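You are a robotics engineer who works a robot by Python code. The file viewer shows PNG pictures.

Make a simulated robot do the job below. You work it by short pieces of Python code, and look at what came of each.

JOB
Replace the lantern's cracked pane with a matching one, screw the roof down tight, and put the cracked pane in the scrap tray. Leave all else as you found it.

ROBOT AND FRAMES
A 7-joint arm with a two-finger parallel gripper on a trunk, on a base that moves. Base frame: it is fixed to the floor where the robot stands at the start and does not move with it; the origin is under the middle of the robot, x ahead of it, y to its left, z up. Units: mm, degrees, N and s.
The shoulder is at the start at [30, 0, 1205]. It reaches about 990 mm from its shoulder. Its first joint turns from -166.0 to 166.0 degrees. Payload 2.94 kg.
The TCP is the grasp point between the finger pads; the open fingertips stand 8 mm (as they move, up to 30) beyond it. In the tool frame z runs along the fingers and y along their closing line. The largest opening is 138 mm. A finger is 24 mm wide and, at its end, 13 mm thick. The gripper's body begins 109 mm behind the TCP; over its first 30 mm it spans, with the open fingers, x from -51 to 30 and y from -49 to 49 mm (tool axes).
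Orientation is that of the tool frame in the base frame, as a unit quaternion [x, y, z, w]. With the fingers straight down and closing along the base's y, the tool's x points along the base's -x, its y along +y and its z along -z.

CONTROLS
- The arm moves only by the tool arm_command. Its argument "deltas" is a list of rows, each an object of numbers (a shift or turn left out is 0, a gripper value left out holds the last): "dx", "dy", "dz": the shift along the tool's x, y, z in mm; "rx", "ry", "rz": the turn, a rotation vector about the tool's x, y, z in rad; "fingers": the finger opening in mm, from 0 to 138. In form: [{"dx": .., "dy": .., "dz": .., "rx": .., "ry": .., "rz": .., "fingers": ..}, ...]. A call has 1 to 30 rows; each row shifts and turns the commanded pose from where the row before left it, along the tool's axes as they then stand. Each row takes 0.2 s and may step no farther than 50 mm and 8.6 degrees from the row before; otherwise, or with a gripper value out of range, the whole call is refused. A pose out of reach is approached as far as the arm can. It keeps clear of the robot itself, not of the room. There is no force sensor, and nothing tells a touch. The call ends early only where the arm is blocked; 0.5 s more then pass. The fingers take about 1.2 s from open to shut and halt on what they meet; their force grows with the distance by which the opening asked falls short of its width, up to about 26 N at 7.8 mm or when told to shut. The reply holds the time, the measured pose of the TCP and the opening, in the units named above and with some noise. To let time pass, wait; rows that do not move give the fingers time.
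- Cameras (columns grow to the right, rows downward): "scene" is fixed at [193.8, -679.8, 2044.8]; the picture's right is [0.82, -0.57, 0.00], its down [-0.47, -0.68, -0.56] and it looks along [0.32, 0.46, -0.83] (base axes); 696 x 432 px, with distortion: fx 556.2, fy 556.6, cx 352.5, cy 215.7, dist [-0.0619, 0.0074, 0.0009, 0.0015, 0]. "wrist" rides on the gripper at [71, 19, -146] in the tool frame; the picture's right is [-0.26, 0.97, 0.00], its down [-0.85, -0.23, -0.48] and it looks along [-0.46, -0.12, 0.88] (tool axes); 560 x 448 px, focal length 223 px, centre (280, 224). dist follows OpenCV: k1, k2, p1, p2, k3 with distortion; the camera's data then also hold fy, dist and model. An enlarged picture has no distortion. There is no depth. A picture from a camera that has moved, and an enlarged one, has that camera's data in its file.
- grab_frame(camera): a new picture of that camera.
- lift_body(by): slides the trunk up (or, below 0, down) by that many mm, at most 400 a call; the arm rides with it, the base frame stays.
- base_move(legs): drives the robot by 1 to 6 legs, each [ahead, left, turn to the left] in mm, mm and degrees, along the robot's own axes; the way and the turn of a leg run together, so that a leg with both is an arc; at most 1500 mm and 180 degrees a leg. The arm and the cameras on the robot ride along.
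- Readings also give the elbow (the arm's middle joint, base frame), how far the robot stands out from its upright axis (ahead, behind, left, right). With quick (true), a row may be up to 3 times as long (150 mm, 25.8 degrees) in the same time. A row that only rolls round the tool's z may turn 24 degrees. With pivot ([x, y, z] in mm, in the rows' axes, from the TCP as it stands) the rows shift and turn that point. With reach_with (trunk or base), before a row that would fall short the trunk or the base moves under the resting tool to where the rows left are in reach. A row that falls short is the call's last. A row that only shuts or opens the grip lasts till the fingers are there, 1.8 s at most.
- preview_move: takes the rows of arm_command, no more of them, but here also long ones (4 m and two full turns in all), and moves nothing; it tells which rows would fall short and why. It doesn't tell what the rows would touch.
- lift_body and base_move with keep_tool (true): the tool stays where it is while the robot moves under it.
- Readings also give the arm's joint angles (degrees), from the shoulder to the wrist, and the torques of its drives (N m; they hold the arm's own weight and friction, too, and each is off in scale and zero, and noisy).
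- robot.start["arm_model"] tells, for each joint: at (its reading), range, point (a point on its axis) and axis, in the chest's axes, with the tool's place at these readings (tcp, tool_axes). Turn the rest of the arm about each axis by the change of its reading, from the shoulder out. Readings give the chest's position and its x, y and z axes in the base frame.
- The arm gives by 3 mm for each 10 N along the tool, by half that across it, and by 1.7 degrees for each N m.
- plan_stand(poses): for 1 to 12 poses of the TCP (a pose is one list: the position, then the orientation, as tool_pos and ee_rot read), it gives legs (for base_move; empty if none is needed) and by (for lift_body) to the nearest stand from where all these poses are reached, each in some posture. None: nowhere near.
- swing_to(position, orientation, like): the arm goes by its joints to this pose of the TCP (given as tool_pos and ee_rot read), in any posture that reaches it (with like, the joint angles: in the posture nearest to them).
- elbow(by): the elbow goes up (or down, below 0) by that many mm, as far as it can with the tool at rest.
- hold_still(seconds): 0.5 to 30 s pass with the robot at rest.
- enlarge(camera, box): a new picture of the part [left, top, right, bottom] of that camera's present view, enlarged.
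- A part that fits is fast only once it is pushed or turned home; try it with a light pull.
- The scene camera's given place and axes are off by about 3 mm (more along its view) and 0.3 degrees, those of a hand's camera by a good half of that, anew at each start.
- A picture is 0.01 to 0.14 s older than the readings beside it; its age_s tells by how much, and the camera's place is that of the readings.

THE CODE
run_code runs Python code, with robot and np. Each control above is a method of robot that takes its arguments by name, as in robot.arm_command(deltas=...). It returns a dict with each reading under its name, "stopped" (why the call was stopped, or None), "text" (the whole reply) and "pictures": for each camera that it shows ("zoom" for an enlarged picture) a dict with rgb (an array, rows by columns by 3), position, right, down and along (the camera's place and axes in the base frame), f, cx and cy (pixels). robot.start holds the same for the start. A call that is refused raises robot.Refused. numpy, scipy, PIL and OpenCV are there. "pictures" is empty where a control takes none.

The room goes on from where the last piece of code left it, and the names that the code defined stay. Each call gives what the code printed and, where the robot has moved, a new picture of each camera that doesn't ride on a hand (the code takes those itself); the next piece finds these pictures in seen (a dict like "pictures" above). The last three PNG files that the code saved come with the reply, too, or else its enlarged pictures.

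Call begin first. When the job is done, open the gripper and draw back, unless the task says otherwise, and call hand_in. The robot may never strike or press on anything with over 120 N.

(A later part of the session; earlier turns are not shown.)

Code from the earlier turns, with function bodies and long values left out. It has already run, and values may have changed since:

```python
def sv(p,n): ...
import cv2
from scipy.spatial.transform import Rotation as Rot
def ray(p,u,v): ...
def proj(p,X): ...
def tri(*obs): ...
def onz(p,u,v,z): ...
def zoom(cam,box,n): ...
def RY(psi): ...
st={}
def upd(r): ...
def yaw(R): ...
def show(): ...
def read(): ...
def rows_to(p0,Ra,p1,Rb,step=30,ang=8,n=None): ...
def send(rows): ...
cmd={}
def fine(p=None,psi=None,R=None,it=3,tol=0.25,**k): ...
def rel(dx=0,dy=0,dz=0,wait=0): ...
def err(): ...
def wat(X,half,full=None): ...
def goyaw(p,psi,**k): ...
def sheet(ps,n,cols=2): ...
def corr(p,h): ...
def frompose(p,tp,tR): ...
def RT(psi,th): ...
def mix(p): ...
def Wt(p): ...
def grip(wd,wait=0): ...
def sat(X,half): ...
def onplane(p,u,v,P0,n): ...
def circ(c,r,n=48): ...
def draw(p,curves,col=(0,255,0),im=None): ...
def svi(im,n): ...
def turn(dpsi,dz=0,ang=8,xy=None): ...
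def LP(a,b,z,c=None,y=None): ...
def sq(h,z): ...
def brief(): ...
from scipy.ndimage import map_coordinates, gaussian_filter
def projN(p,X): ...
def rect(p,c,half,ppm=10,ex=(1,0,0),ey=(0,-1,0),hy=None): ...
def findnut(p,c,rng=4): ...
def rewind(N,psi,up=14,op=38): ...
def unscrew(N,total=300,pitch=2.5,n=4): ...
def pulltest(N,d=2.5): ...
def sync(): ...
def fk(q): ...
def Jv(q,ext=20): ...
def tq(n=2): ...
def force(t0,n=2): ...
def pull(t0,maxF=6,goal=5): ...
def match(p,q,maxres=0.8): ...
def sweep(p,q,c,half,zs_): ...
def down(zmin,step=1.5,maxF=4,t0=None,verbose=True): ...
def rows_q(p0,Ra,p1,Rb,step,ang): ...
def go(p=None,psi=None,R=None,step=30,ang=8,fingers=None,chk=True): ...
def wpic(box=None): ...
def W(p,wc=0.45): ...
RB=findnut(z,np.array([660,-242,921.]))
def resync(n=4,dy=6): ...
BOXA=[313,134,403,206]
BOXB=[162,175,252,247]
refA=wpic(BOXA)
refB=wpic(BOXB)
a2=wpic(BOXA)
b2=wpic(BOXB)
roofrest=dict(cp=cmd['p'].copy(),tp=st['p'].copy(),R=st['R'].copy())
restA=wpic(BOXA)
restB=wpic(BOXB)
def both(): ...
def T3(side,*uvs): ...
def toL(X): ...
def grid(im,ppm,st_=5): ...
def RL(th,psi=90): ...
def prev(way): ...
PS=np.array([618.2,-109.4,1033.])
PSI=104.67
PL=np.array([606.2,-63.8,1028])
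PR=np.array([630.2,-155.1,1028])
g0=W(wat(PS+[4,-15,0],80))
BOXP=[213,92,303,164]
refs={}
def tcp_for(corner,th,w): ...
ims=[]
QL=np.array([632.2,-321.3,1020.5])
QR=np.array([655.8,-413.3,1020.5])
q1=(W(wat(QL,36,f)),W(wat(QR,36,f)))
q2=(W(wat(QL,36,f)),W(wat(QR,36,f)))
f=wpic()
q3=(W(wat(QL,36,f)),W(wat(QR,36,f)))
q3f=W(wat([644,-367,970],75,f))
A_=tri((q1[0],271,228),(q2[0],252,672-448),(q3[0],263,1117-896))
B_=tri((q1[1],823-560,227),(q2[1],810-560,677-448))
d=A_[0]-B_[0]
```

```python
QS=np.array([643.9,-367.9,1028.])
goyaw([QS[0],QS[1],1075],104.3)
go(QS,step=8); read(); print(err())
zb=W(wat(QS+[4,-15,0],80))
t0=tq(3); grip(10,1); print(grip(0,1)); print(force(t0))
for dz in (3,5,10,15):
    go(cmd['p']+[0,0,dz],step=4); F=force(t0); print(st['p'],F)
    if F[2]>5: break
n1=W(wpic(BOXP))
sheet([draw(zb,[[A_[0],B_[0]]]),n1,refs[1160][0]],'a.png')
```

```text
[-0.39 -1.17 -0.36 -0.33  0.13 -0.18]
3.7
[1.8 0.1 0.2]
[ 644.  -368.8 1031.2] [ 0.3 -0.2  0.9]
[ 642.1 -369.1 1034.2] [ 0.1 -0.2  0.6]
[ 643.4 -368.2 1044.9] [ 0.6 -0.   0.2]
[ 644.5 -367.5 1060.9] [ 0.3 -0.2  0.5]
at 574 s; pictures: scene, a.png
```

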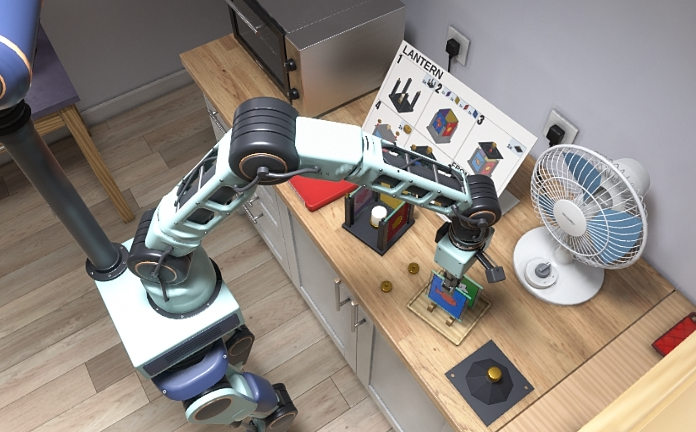

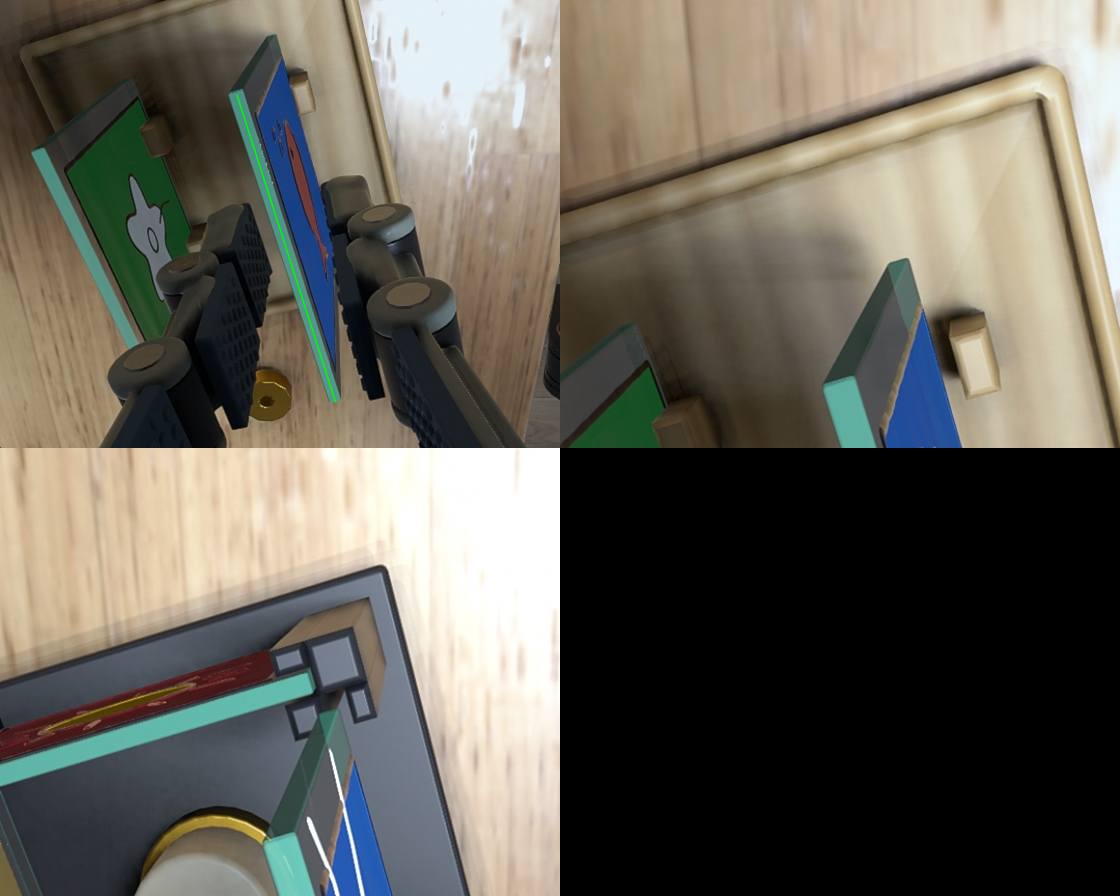

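```python
go([QS[0],QS[1],1185],step=20)
goyaw([PS[0],PS[1],1185],PSI,step=20); 
go([PS[0],PS[1],1160],step=8); read(); print(err())
n2=W(wpic(BOXP)); s2=sat([618,-109,1035],36)
def big(im,box,k=3): 
    im=im['rgb'] if isinstance(im,dict) else im
    return cv2.resize(im[box[1]:box[3],box[0]:box[2]],None,fx=k,fy=k,interpolation=cv2.INTER_CUBIC)
BB=[240,170,420,410]
sheet([big(n2,BB),big(refs[1160][0],BB)],'a.png'); sheet([s2,refs[1160][1]],'b.png')
```

```text
[ 0.4   0.81 -0.48  0.14  0.35  0.05]
at 580 s; pictures: scene, a.png, b.png
```

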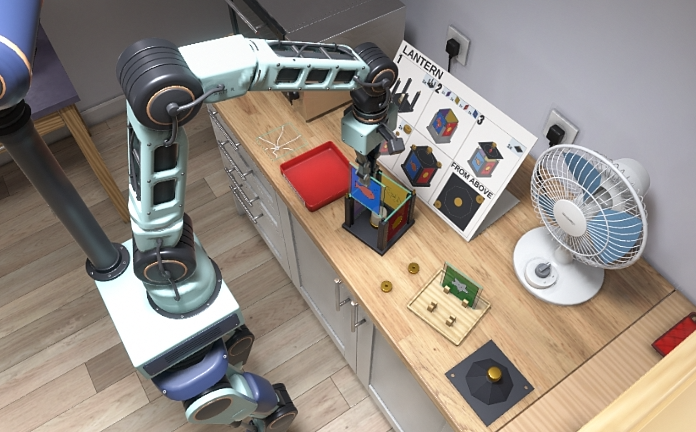

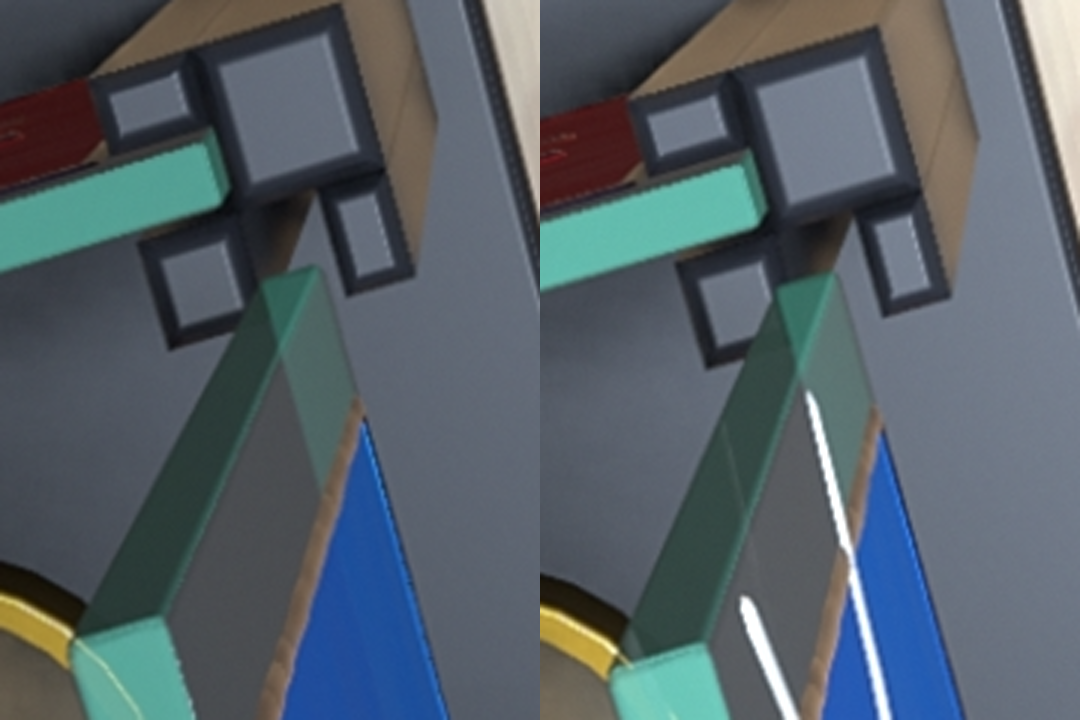

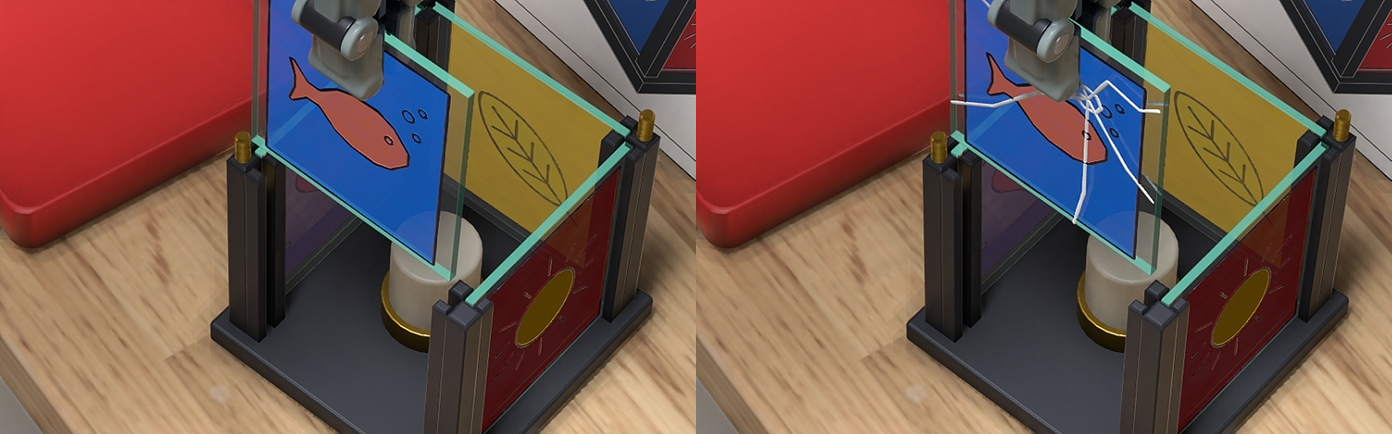

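```python
def tl(p,u,v,z,box=BB,k=3):
    o,d=ray(Wt(p),box[0]+(u+.5)/k-.5,box[1]+(v+.5)/k-.5); return (o+d*(z-o[2])/d[2]).round(2)
for nm,p,bot,top,gr in (('new',n2,(290,273),(119,628),(279,200)),('ref',refs[1160][0],(266,279),(120,654),(276,220.5))):
    print(nm,'bottom',tl(p,*bot,113),'top',tl(p,*top,5),'groove',tl(p,*gr,129.5))
print(st['R'][:,2],np.degrees(Rot.from_matrix(RY(PSI).T@st['R']).as_rotvec()))
```

```text
new bottom [ 46.41   0.66 113.  ] top [47.07  0.37  5.  ] groove [ 49.01  -0.12 129.5 ]
ref bottom [ 46.47  -0.77 113.  ] top [46.23  0.13  5.  ] groove [ 47.96  -0.64 129.5 ]
[-0.01  0.   -1.  ] [-0.3  -0.2  -0.03]
at 580 s; pictures: none, as the robot has not moved
```

```python
def adjust(d=(0,0,0),r=(0,0,0),piv=(0,0,113),**k):
    R=cmd['R']; P=cmd['p']+R@np.array(piv,float)+R@np.array(d,float)
    R2=R@Rot.from_rotvec(np.radians(r)).as_matrix()
    go(P-R2@np.array(piv,float),R=R2,**k); read()
adjust((1.7,-0.8,0),(0.35,0.45,0))
go(cmd['p']-[0,0,12],step=4); read(); print(st['p'],err(),np.degrees(Rot.from_matrix(RY(PSI).T@st['R']).as_rotvec()))
n3=W(wpic(BOXP)); s3=sat([618,-109,1035],36)
sheet([big(n3,BB),big(refs[1148][0],BB)],'a.png'); sheet([big(s3,[200,100,320,200],5),big(refs[1148][1],[200,100,320,200],5),big(s3,[400,240,520,340],5),big(refs[1148][1],[400,240,520,340],5)],'b.png')
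```

```text
[ 618.6 -110.1 1145.7] [ 0.13  0.07 -2.28  0.09  0.09 -0.11] [0.28 0.36 0.13]
at 583 s; pictures: scene, a.png, b.png
```

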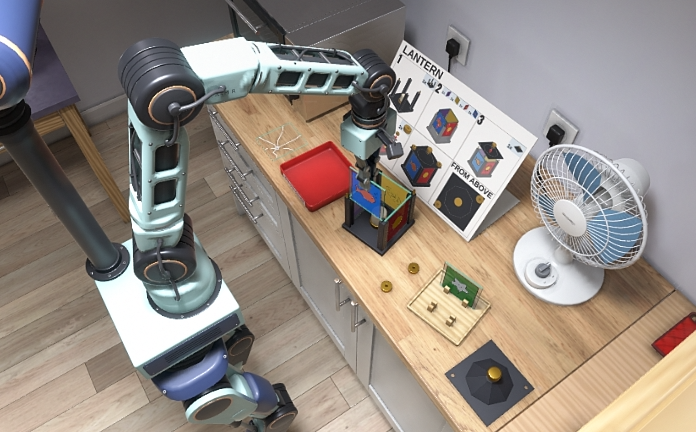

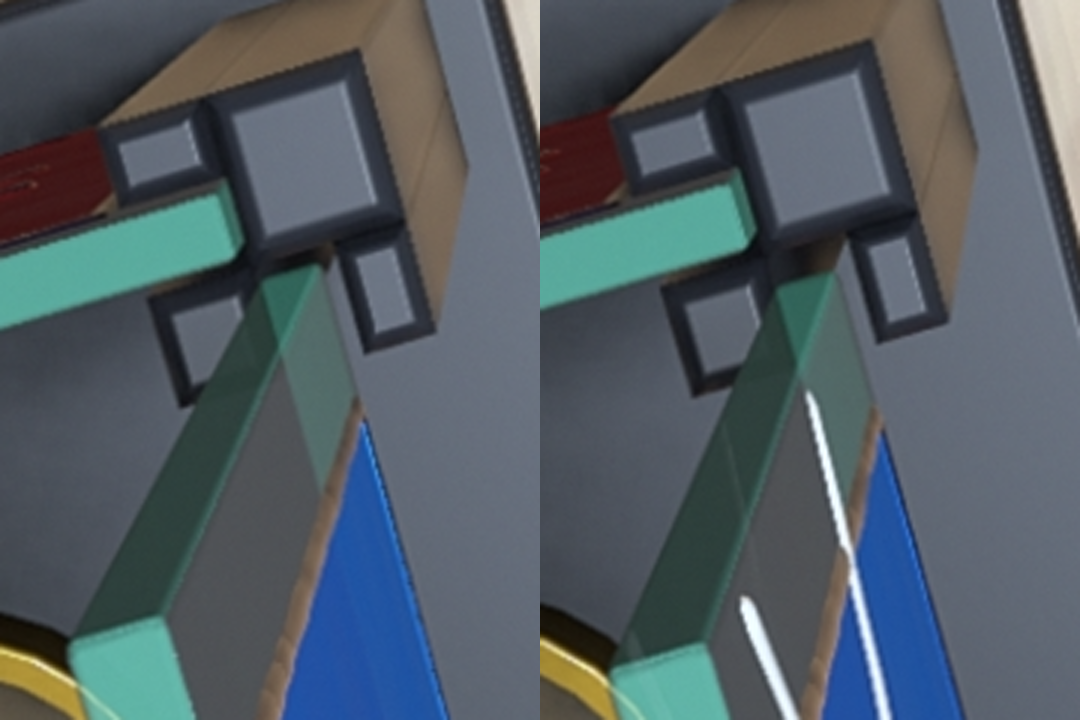

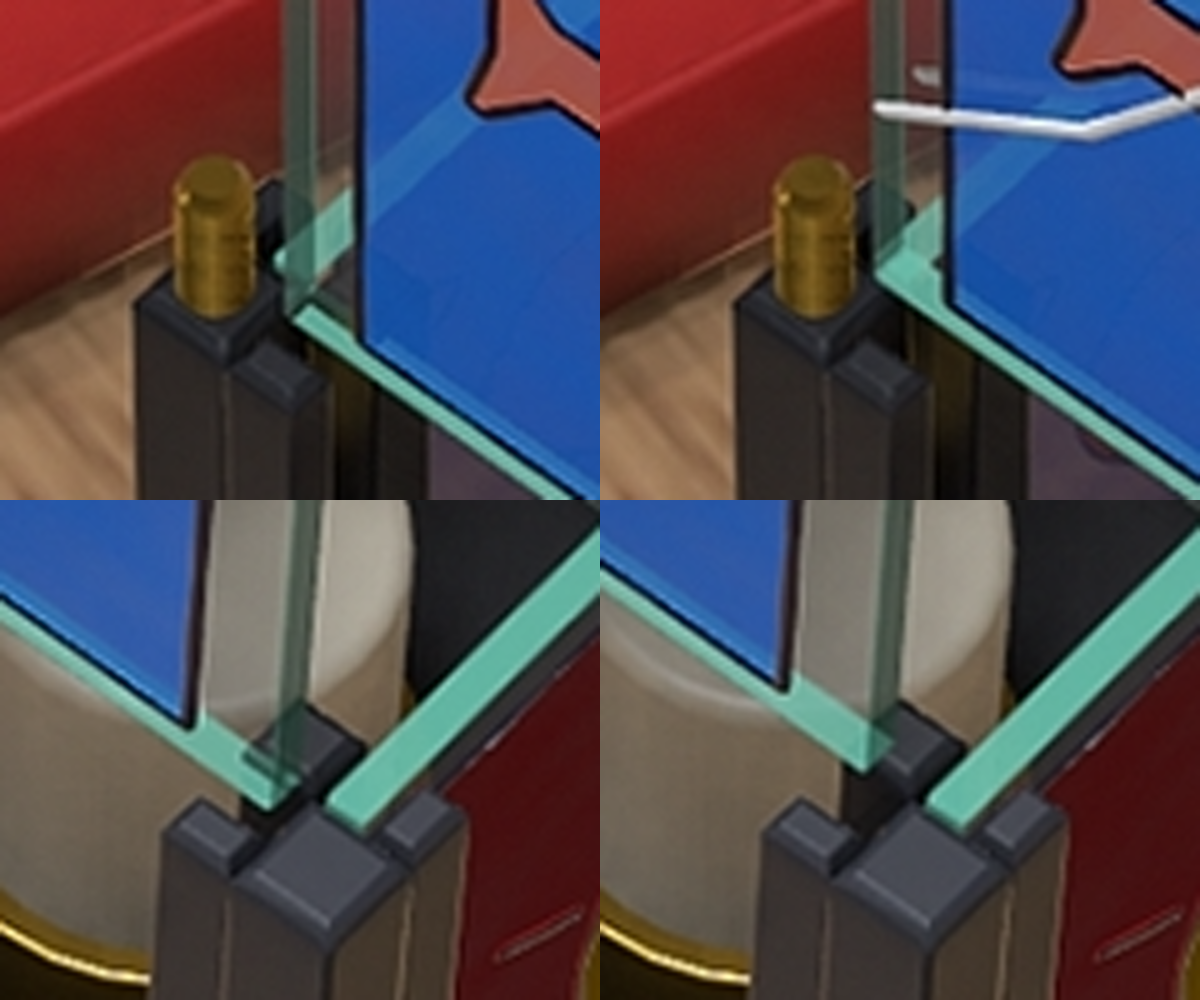

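```python
t0=tq(3)
hit=down(1131,step=2,maxF=3,t0=t0); print(hit)
n4=W(wpic(BOXP)); s4=sat([618,-109,1035],36)
sheet([big(n4,BB),big(refs[1134][0],BB)],'a.png'); sheet([big(s4,[200,100,320,200],5),big(refs[1134][1],[200,100,320,200],5),big(s4,[400,240,520,340],5),big(refs[1134][1],[400,240,520,340],5)],'b.png')
```

```text
cmd 1146.0 [ 618.3 -110.3 1144.7] F [-0.2  0.1 -0.2]
  cmd 1144.0 [ 619.6 -108.8 1144. ] F [0.  0.1 0.4]
  cmd 1142.0 [ 618.8 -110.  1141.5] F [-0.1  0.2  0.2]
  cmd 1140.0 [ 618.5 -108.8 1139.6] F [-0.1  0.1  0.3]
  cmd 1138.0 [ 619.6 -110.3 1137.4] F [-0.1  0.   0.4]
  cmd 1136.0 [ 617.5 -110.5 1134.2] F [-0.2 -0.1  0. ]
  cmd 1134.0 [ 617.4 -109.6 1133.1] F [-0.3 -0.1  0.6]
  cmd 1132.0 [ 618.4 -109.6 1130. ] F [-0.3  0.2 -0. ]
False
at 593 s; pictures: scene, a.png, b.png
```

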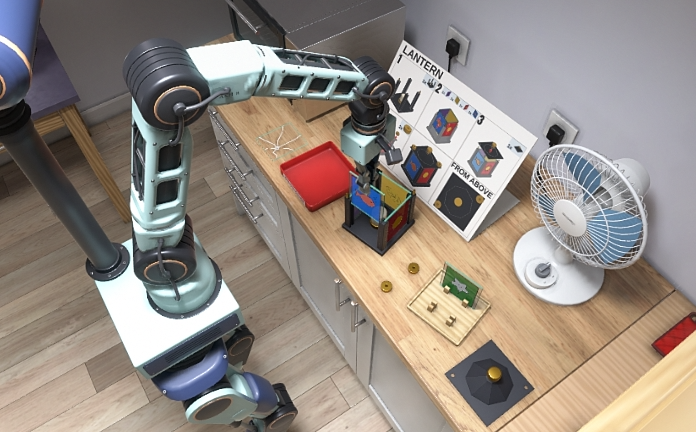

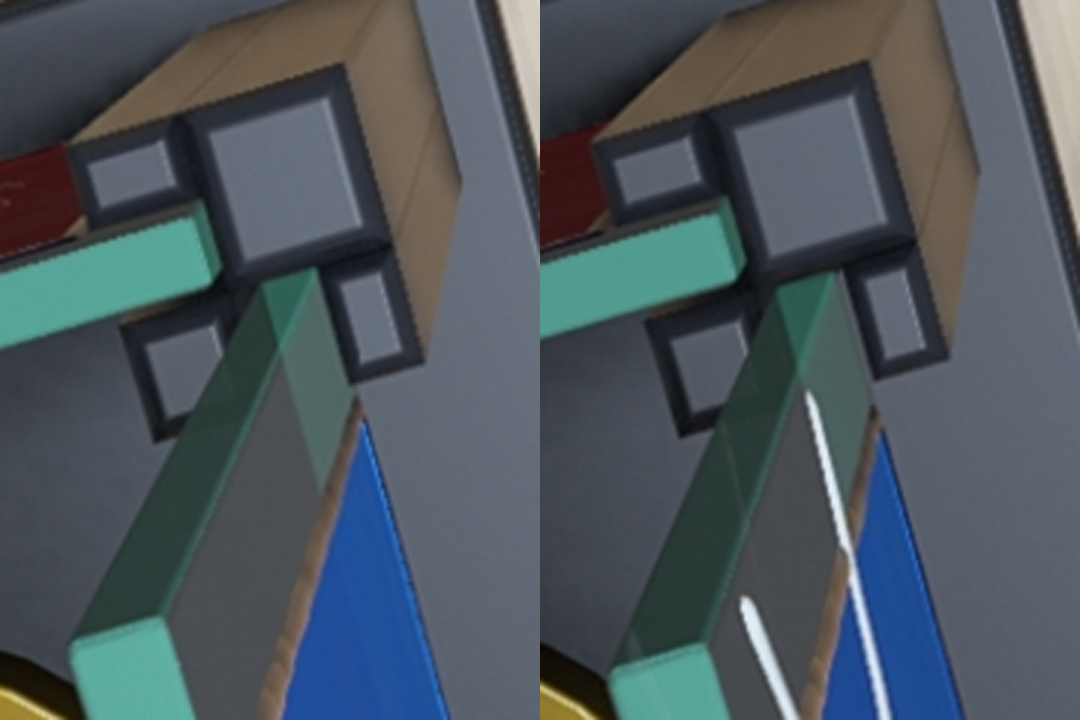

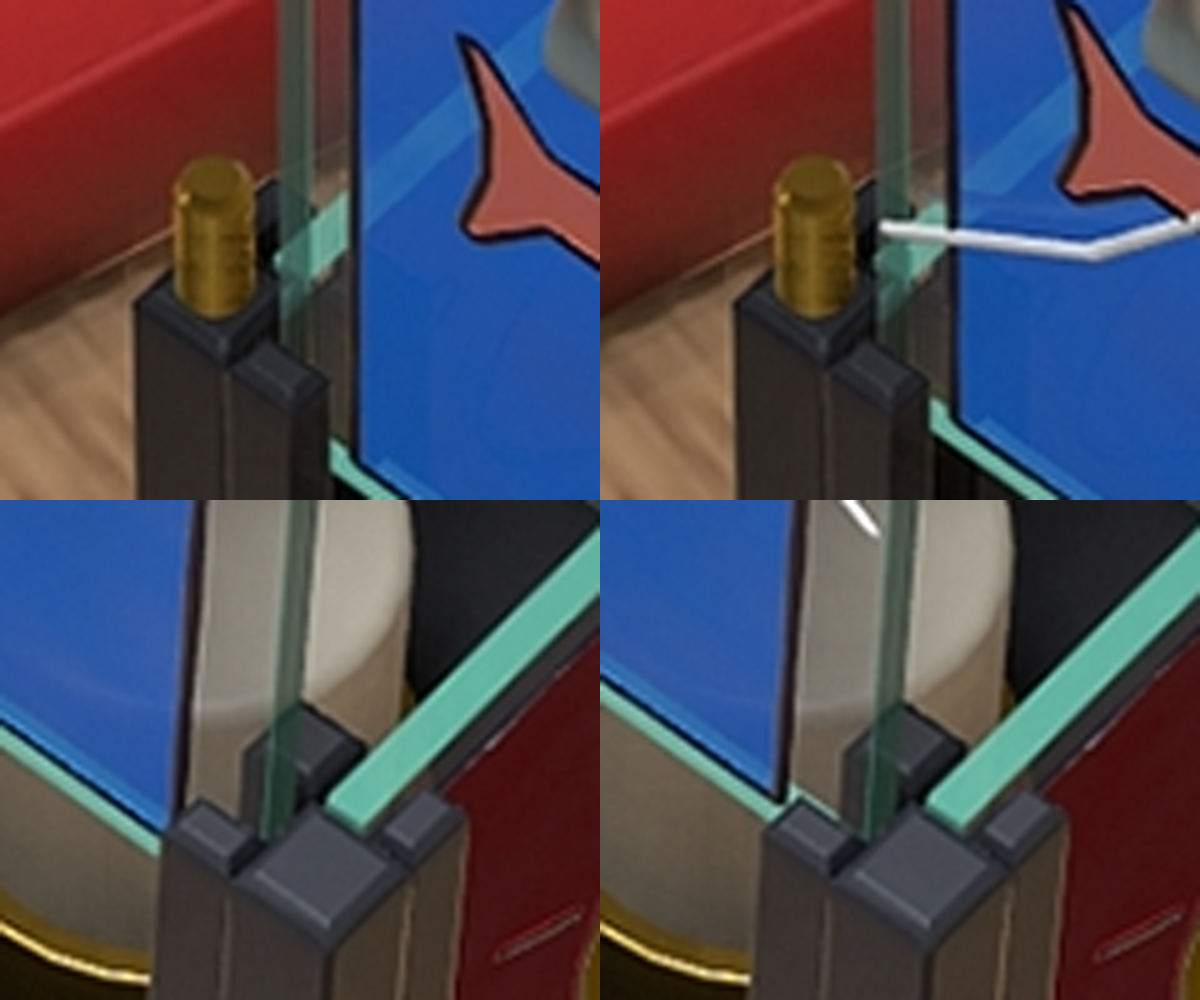

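```python
ok=True
while cmd['p'][2]>1045:
    t0=tq(1)
    go(cmd['p']-[0,0,min(6,cmd['p'][2]-1041)],step=3); F=force(t0,1); print(cmd['p'][2].round(1),st['p'],F)
    if F[2]<-4: ok=False; break
if ok: print(down(1028,step=1.5,maxF=3.5))
show()
sheet([W(wat(PS+[4,-15,0],80)),g0],'a.png')
```

```text
1126.0 [ 618.5 -109.7 1124.5] [-0.3  0.2  0.1]
1120.0 [ 618.8 -109.9 1118.9] [0.3 0.  0.4]
1114.0 [ 618.1 -110.4 1112.7] [-0.3 -0.1  0. ]
1108.0 [ 617.9 -111.2 1106.4] [-0.2 -0.   1.3]
1102.0 [ 618.8 -110.1 1101. ] [-0.1  0.1  0.1]
1096.0 [ 617.8 -110.  1096.6] [-0.1  0.1  0.7]
1090.0 [ 618.3 -110.8 1090.8] [ 0.1  0.1 -0.8]
1084.0 [ 618.4 -110.3 1083.3] [ 0.3  0.1 -0.7]
1078.0 [ 619.6 -110.9 1077.7] [ 0.3 -2.   0.5]
1072.0 [ 618.1 -110.7 1072.2] [-0.5  1.2 -1.4]
1066.0 [ 617.  -110.8 1065.2] [-0.5 -0.8  1. ]
1060.0 [ 617.5 -110.7 1059.9] [ 0.3 -0.6  0.2]
1054.0 [ 618.3 -111.9 1052.8] [-0.1  0.5  1.8]
1048.0 [ 619.2 -111.3 1046.9] [-0.7  1.7  0.1]
1042.0 [ 620.8 -110.4 1040.7] [ 0.7 -0.1 -0.7]
  cmd 1040.5 [ 617.8 -110.9 1039.5] F [-0.3  0.1  0.7]
  cmd 1039.0 [ 618.3 -110.3 1038.5] F [-0.5  0.1  0.5]
  cmd 1037.5 [ 618.3 -110.  1036.3] F [-0.7  0.2  0.6]
  cmd 1036.0 [ 618.5 -110.1 1036. ] F [ 1.5 -0.8  0.5]
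  cmd 1034.5 [ 618.4 -110.1 1035.9] F [ 0.3 -0.1 -3.9]
True
t 619.0 p [ 618.4 -110.1 1035.9] yaw 104.7 z [ 0.01 -0.01 -1.  ] grip 3.7 j [18.5, 19.3, 15.2, 117.0, -7.4, 44.3, -103.5] tq [0.08, -16.48, 0.16, -6.95, 0.01, -0.32, 0.11] stop None
at 619 s; pictures: scene, a.png
```

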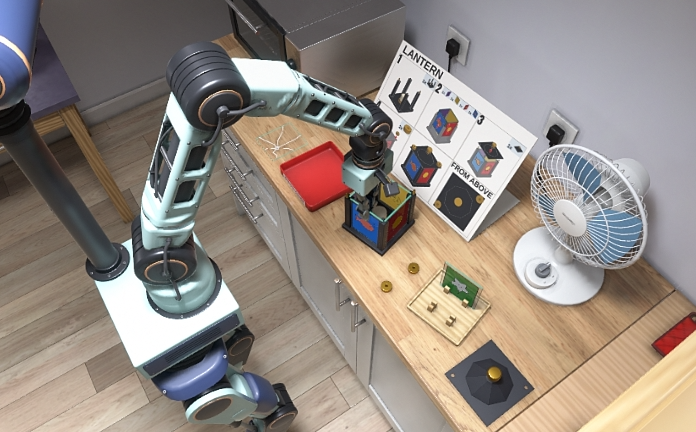

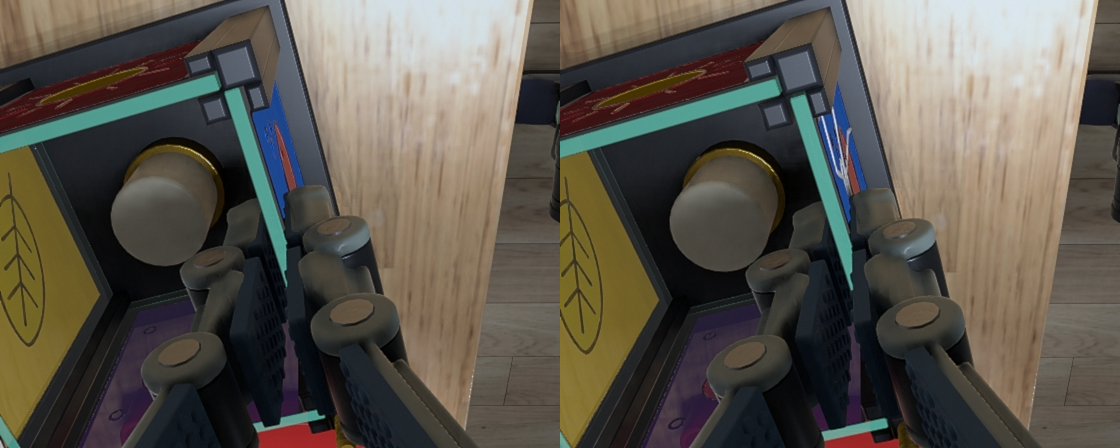

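```python
grip(22,1); go([PS[0],PS[1],1085],PSI,step=10); read()
views=[]
SA=np.array([602.1,-58.5,1045.8]);SB=np.array([731.5,-134.3,1045.8])
sa=[];sb=[]
def studs():
    f=wpic(); sa.append(W(wat(SA,36,f))); sb.append(W(wat(SB,36,f)))
both(); s5=sat([650,-100,1010],45)
grip(50)
goyaw([690,-92,1090],14.4); read(); both()
goyaw([667,-96.5,1110],59.4); read(); studs()
goyaw([667,-96.5,1110],-120.6); read(); studs()
sheet([draw(v,[P]) for vv in views for v,P in zip(vv,(PL,PR))],'a.png')
sheet([draw(sa[0],[SA]),draw(sb[0],[SB]),draw(sa[1],[SA]),draw(sb[1],[SB])],'b.png'); sv(s5,'c.png')
```

```text
at 633 s; pictures: scene, a.png, b.png, c.png
```

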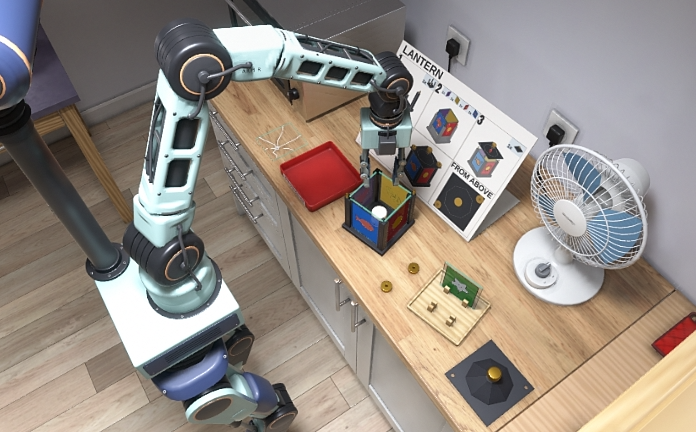

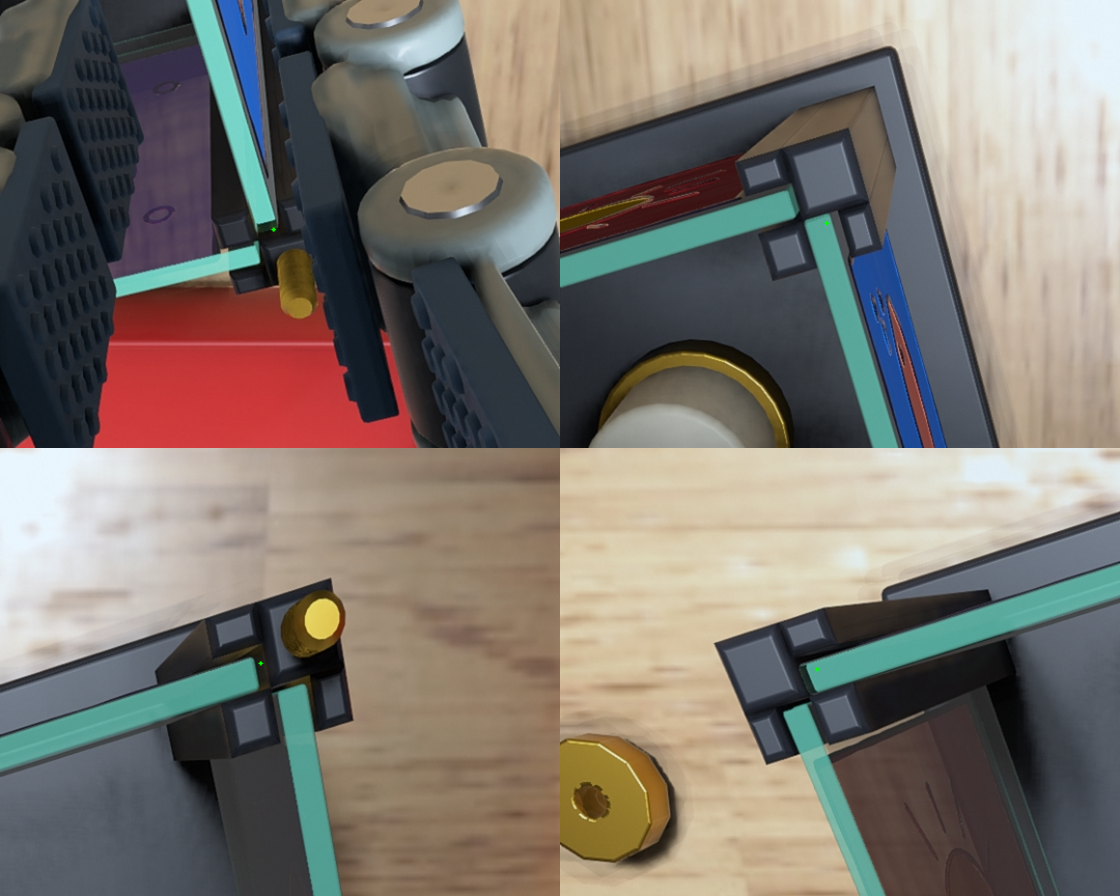

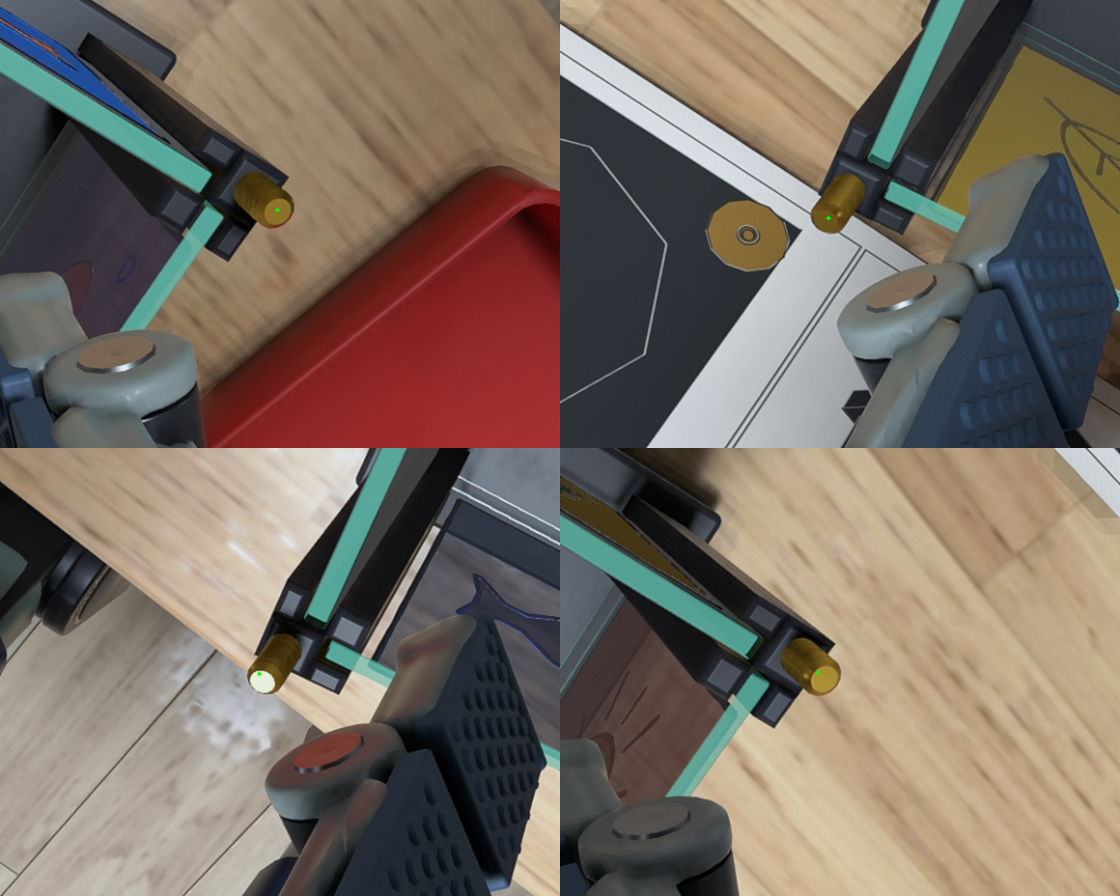

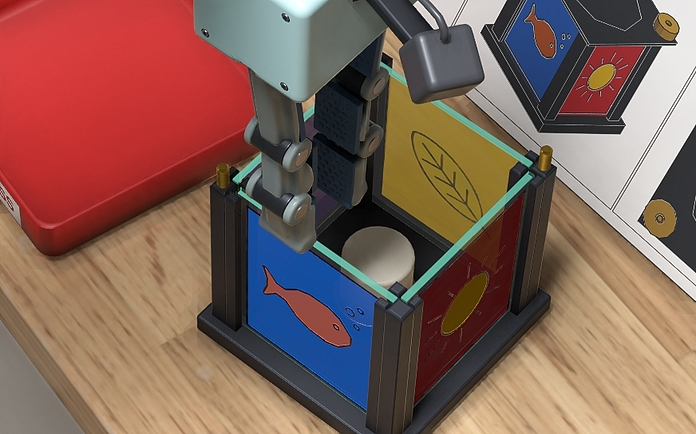

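```python
SAm=tri((sa[0],278,211),(sa[1],262.5,682-448)); SBm=tri((sb[0],827-560,221),(sb[1],825-560,680-448)); print(SAm,SBm)
d=SBm[0]-SAm[0]; print(np.linalg.norm(d),np.degrees(np.arctan2(d[1],d[0])),(SAm[0]+SBm[0])/2)
go([667,-96.5,1140]); goyaw([640,-350,1140],0); goyaw([631,-540,1080],45.3)
print(roofrest['cp'],roofrest['tp'],yaw(roofrest['R']))
go([631,-540,1010],step=15); read(); print(err())
go([631,-540,974.5],step=8); read(); print(err()); show()
a=wpic(BOXA); b=wpic(BOXB)
sheet([a,b,restA,restB],'a.png')
```

```text
(array([ 602.4,  -59.5, 1048.3]), [0.3, 0.3]) (array([ 731.1, -134.6, 1048.4]), [0.5, 0.5])
149.0090936822314 -30.264740498505144 [ 666.75  -97.05 1048.35]
[ 629.99 -540.05  972.04] [ 632.5 -539.9  974.7] 45.283759472318835
[-1.13  0.43  0.4   0.29  0.24 -0.01]
[-1.36  0.17  0.1   0.29  0.24 -0.01]
t 643.5 p [ 629.6 -539.8  974.6] yaw 45.3 z [-0.    0.01 -1.  ] grip 50.1 j [47.5, 54.5, -0.3, 64.4, 0.2, 61.4, -92.9] tq [-0.2, -29.64, -0.42, -8.65, 0.02, 0.0, 0.06] stop None
at 644 s; pictures: scene, a.png
```

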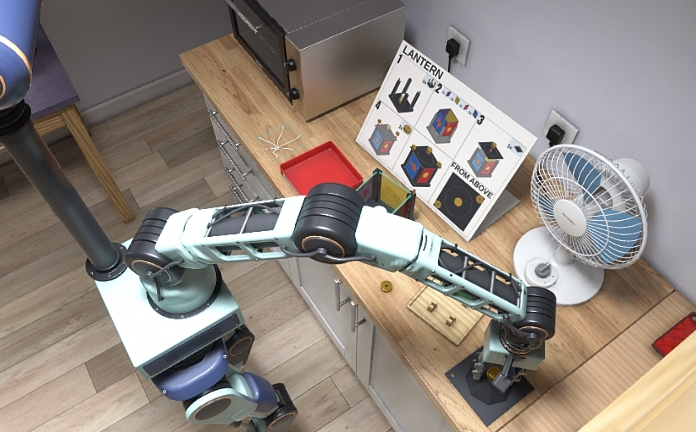

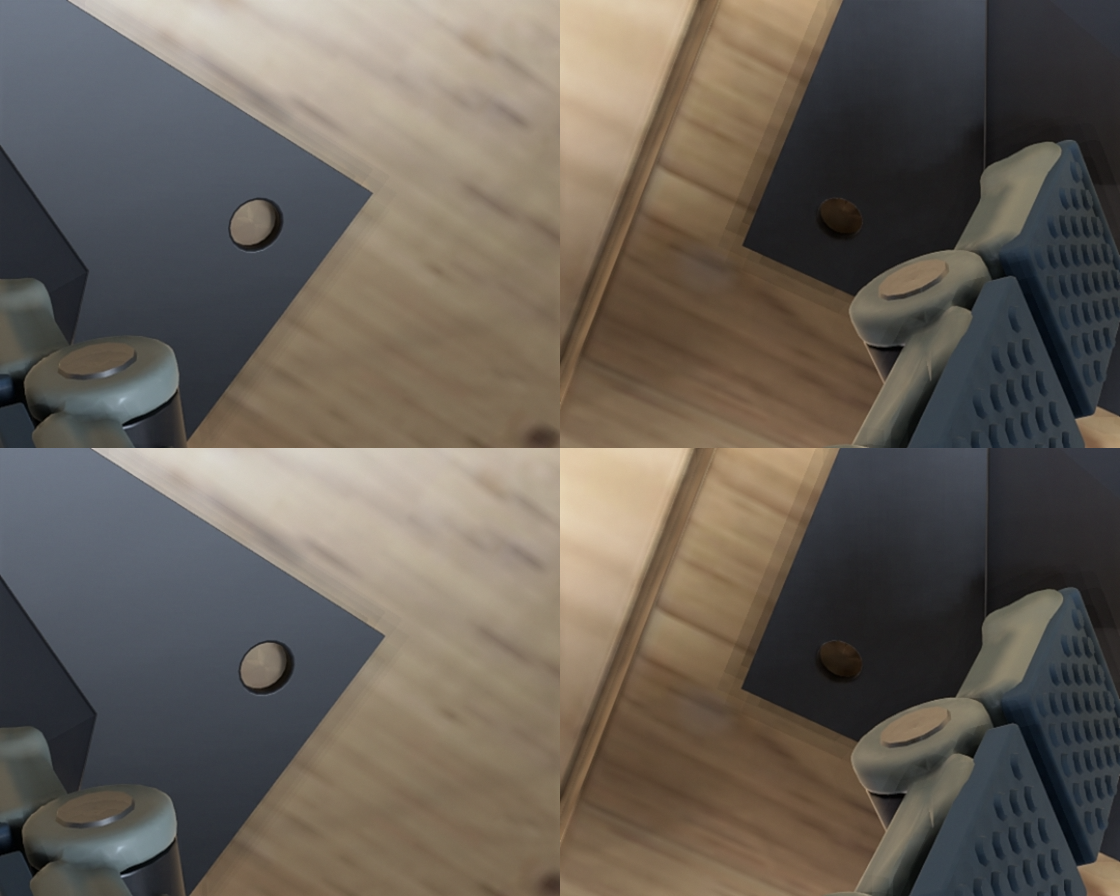

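```python
go(cmd['p']+[0,0,-1]); print(grip(0,1))
go(cmd['p']+[0,0,12],step=4); go([631,-540,1150],step=20)
goyaw([667.2,-97.0,1150],59.6,step=20)
go([667.2,-97.0,1125],step=8); go([667.2,-97.0,1116],step=4); read(); print(err()); show()
a=wpic(BOXA); b=wpic(BOXB)
CA=[200,150,340,270];CB=[210,150,350,270]
sheet([big(a,CA,4),big(b,CB,4),big(a2,CA,4),big(b2,CB,4)],'a.png'); sv(sat([668,-97,1040],45),'b.png')
```

```text
27.5
[-0.84  0.39 -0.88 -0.1   0.21 -0.03]
t 655.7 p [ 666.4  -96.6 1115.1] yaw 59.6 z [-0. -0. -1.] grip 27.5 j [13.2, 19.0, 12.3, 101.8, -4.7, 60.0, -58.8] tq [-0.2, -20.22, 0.41, -9.8, 0.05, 0.01, 0.08] stop None
at 656 s; pictures: scene, a.png, b.png
```

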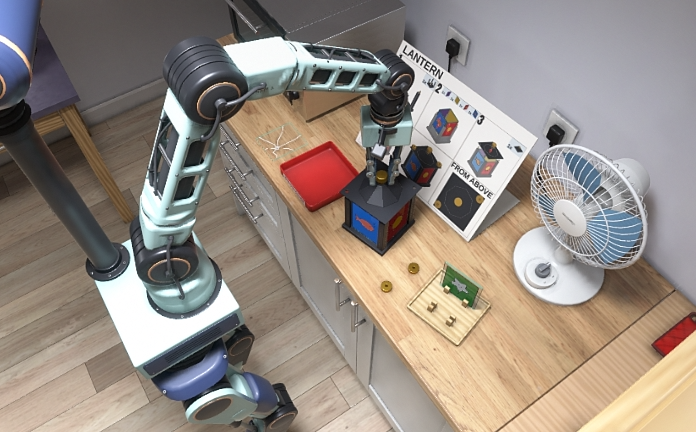

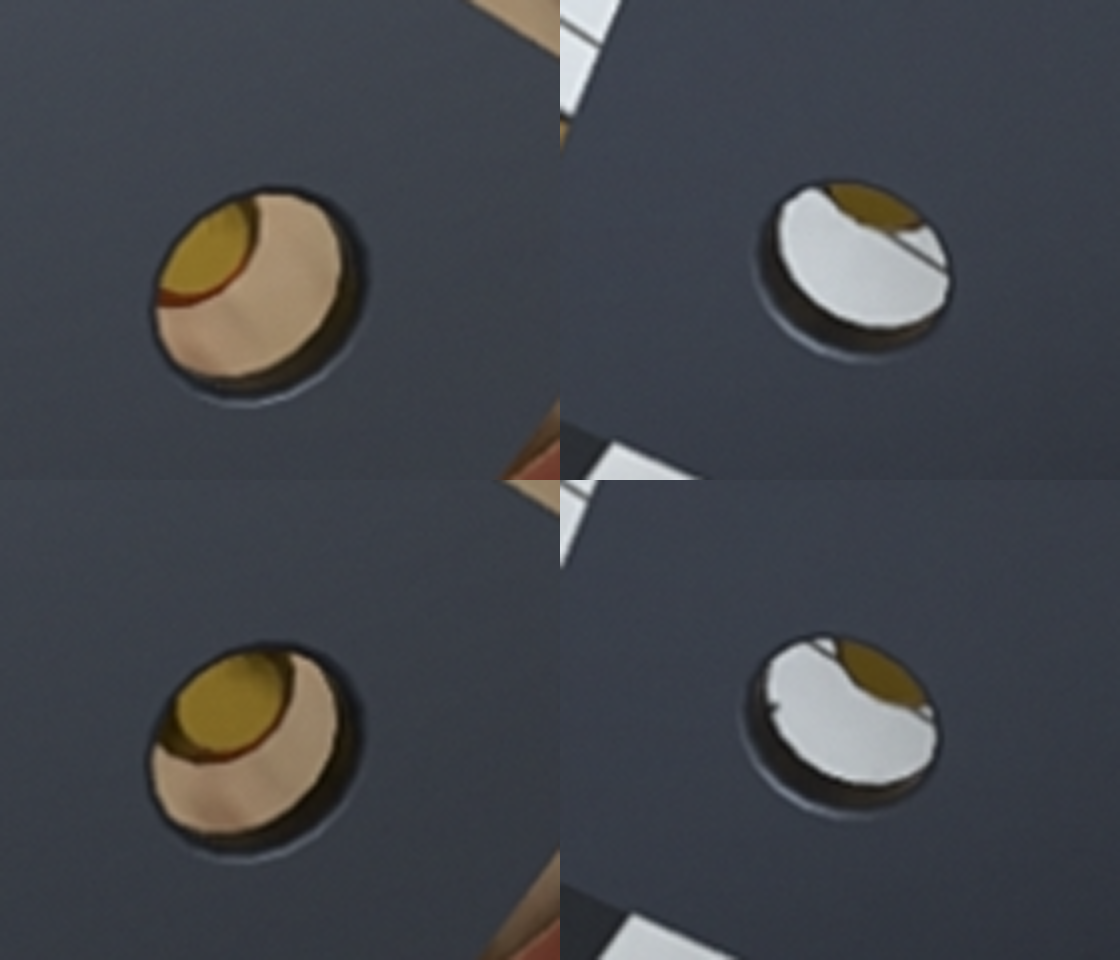

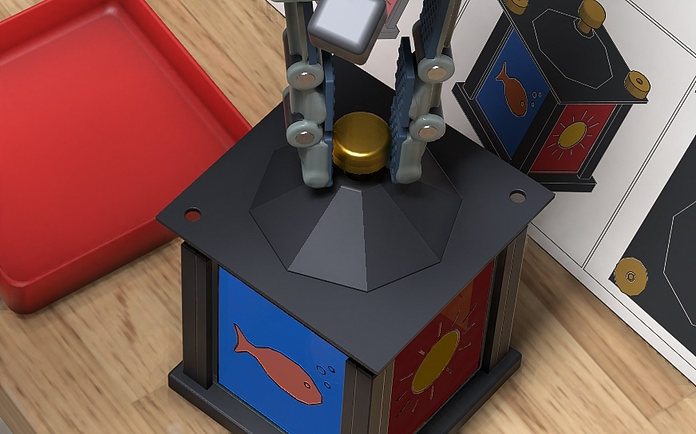

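```python
print(down(1092,step=2,maxF=5.5))
a=wpic(BOXA); b=wpic(BOXB); show()
sheet([a,b,refA,refB],'a.png')
```

```text
cmd 1114.0 [ 667.6  -96.6 1113.1] F [-0.1  0.   0.5]
  cmd 1112.0 [ 667.7  -96.6 1111.9] F [ 0.1 -0.1 -0.1]
  cmd 1110.0 [ 668.4  -95.  1109.4] F [-0.7  1.1 -0. ]
  cmd 1108.0 [ 665.9  -96.4 1107. ] F [-0.7  1.6 -1.1]
  cmd 1106.0 [ 667.5  -96.5 1105.2] F [-0.2  0.7  0.3]
  cmd 1104.0 [ 666.5  -95.8 1102.5] F [-0.8  1.4 -0.8]
  cmd 1102.0 [ 666.   -97.7 1100.6] F [-0.5  0.5 -0.1]
  cmd 1100.0 [ 666.4  -95.9 1100. ] F [-0.2  0.  -0. ]
  cmd 1098.0 [ 666.7  -97.2 1096.6] F [ 0.3  1.8 -2.7]
  cmd 1096.0 [ 666.6  -97.3 1096.4] F [-1.1  2.1 -6.4]
True
t 667.6 p [ 666.6  -97.3 1096.4] yaw 59.3 z [-0. -0. -1.] grip 27.5 j [13.0, 20.1, 12.1, 103.3, -5.1, 57.2, -58.3] tq [-2.28, -17.89, 1.53, -6.45, 0.3, 0.21, 0.09] stop None
at 668 s; pictures: scene, a.png
```

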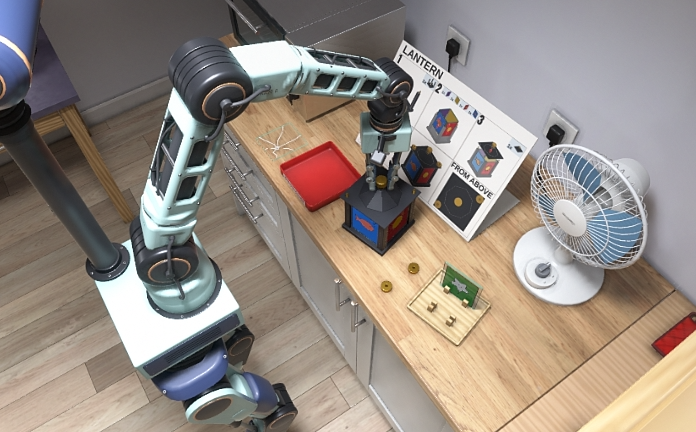

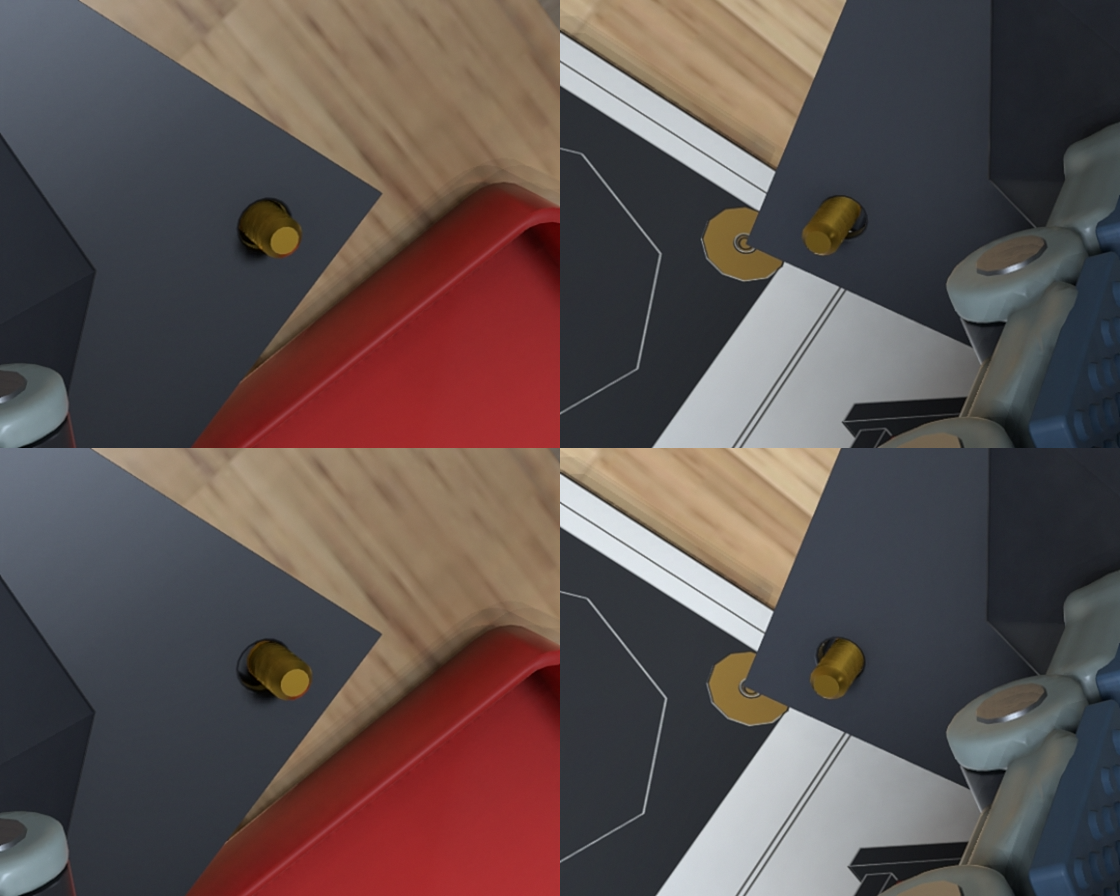

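```python
grip(44,1); go(cmd['p']+[0,0,45],step=15)
def picknut(N):
    grip(38)
    goyaw([N[0],N[1],1135],0); go([N[0],N[1],990]); go([N[0],N[1],956],step=12); read()
    z=W(wat(N,36)); c=findnut(z,N); 
    # offset seen in the tool frame, applied to the commanded pose
    tp=z['tp']*.55+z['cp']*.45
    tgt=cmd['p'][:2]+(c[:2]-tp[:2])
    # angle of the flats
    im=rect(z,c,20).astype(float); g=gaussian_filter(im,(1,1,0)); t=np.radians(np.arange(0,360,1.)); rr=np.arange(115,136,.5)
    pr=np.stack([map_coordinates(g[...,k],[200-np.outer(np.sin(t),rr),200+np.outer(np.cos(t),rr)],order=1) for k in range(3)],-1)
    e=np.abs(np.diff(pr,axis=1)).sum(2)
    sc=[]
    for a0 in range(30):
        ph=np.radians((np.arange(360)-a0+15)%30-15)
        sc.append(max(map_coordinates(e,[np.arange(360),(r0/np.cos(ph)-115)*2],order=1).sum() for r0 in np.arange(116,128,.5)))
    a0=(int(np.argmax(sc))+15)%30-15
    print('nut',c,'flat normal',a0)
    vs=np.array([c+[13*np.cos(np.radians(a0+15+30*k)),13*np.sin(np.radians(a0+15+30*k)),0] for k in range(13)])
    return tgt,a0,draw(z,[vs])
tgt,a0,im=picknut(RB); svi(im,'a.png')
```

```text
nut [ 662.6 -242.8  921. ] flat normal -6
at 675 s; pictures: scene, a.png
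```

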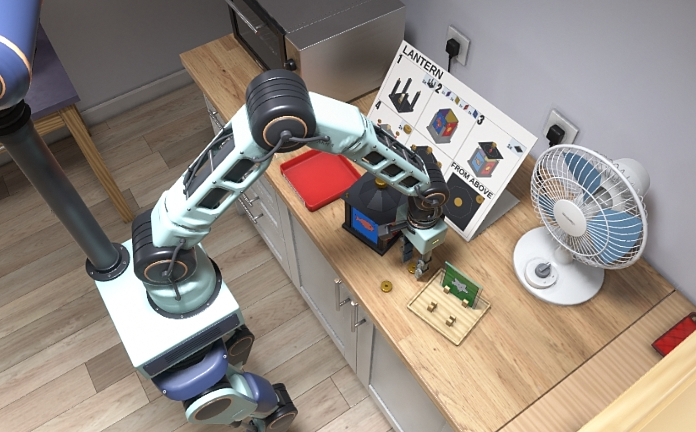

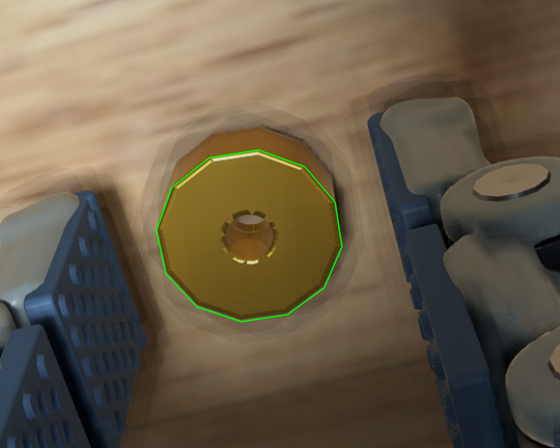

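```python
def intool(z,zt,c=(0,0)):
    return findnut(Wt(z),np.array([c[0],c[1],zt],float))
BOXN=[232,167,322,239]
goyaw([tgt[0],tgt[1],941.5],a0,step=5); print(grip(0,1)); read()
nb0=wpic(BOXN); print('nut in tool',intool(nb0,20.5))
go(cmd['p']+[0,0,15],step=5); go([cmd['p'][0],cmd['p'][1],1130])
SB=np.array([731.3,-134.5,1046.5]);SA=np.array([602.3,-59.0,1046.5])
goyaw([SB[0],SB[1],1130],150)
off=-RY(150)[:,0]*20
go([SB[0]+off[0],SB[1]+off[1],1084],step=12); read(); show(); print(err())
nb1=wpic([222,140,322,220+20]); print('nut in tool',intool(nb1,20.5))
svi(draw(W(nb1),[SB]),'a.png')
```

```text
25.1
nut in tool [ 0.2 -0.2 20.5]
t 686.4 p [ 713.7 -124.9 1082.9] yaw 149.7 z [-0.   -0.01 -1.  ] grip 25.1 j [25.8, 30.1, 27.2, 93.6, -15.7, 60.2, -143.6] tq [-0.36, -21.28, 2.43, -8.44, 0.03, -0.01, 0.07] stop None
[-0.24 -0.41 -1.09 -0.29  0.21 -0.3 ]
nut in tool [ 0.8  0.1 20.5]
at 686 s; pictures: scene, a.png
```

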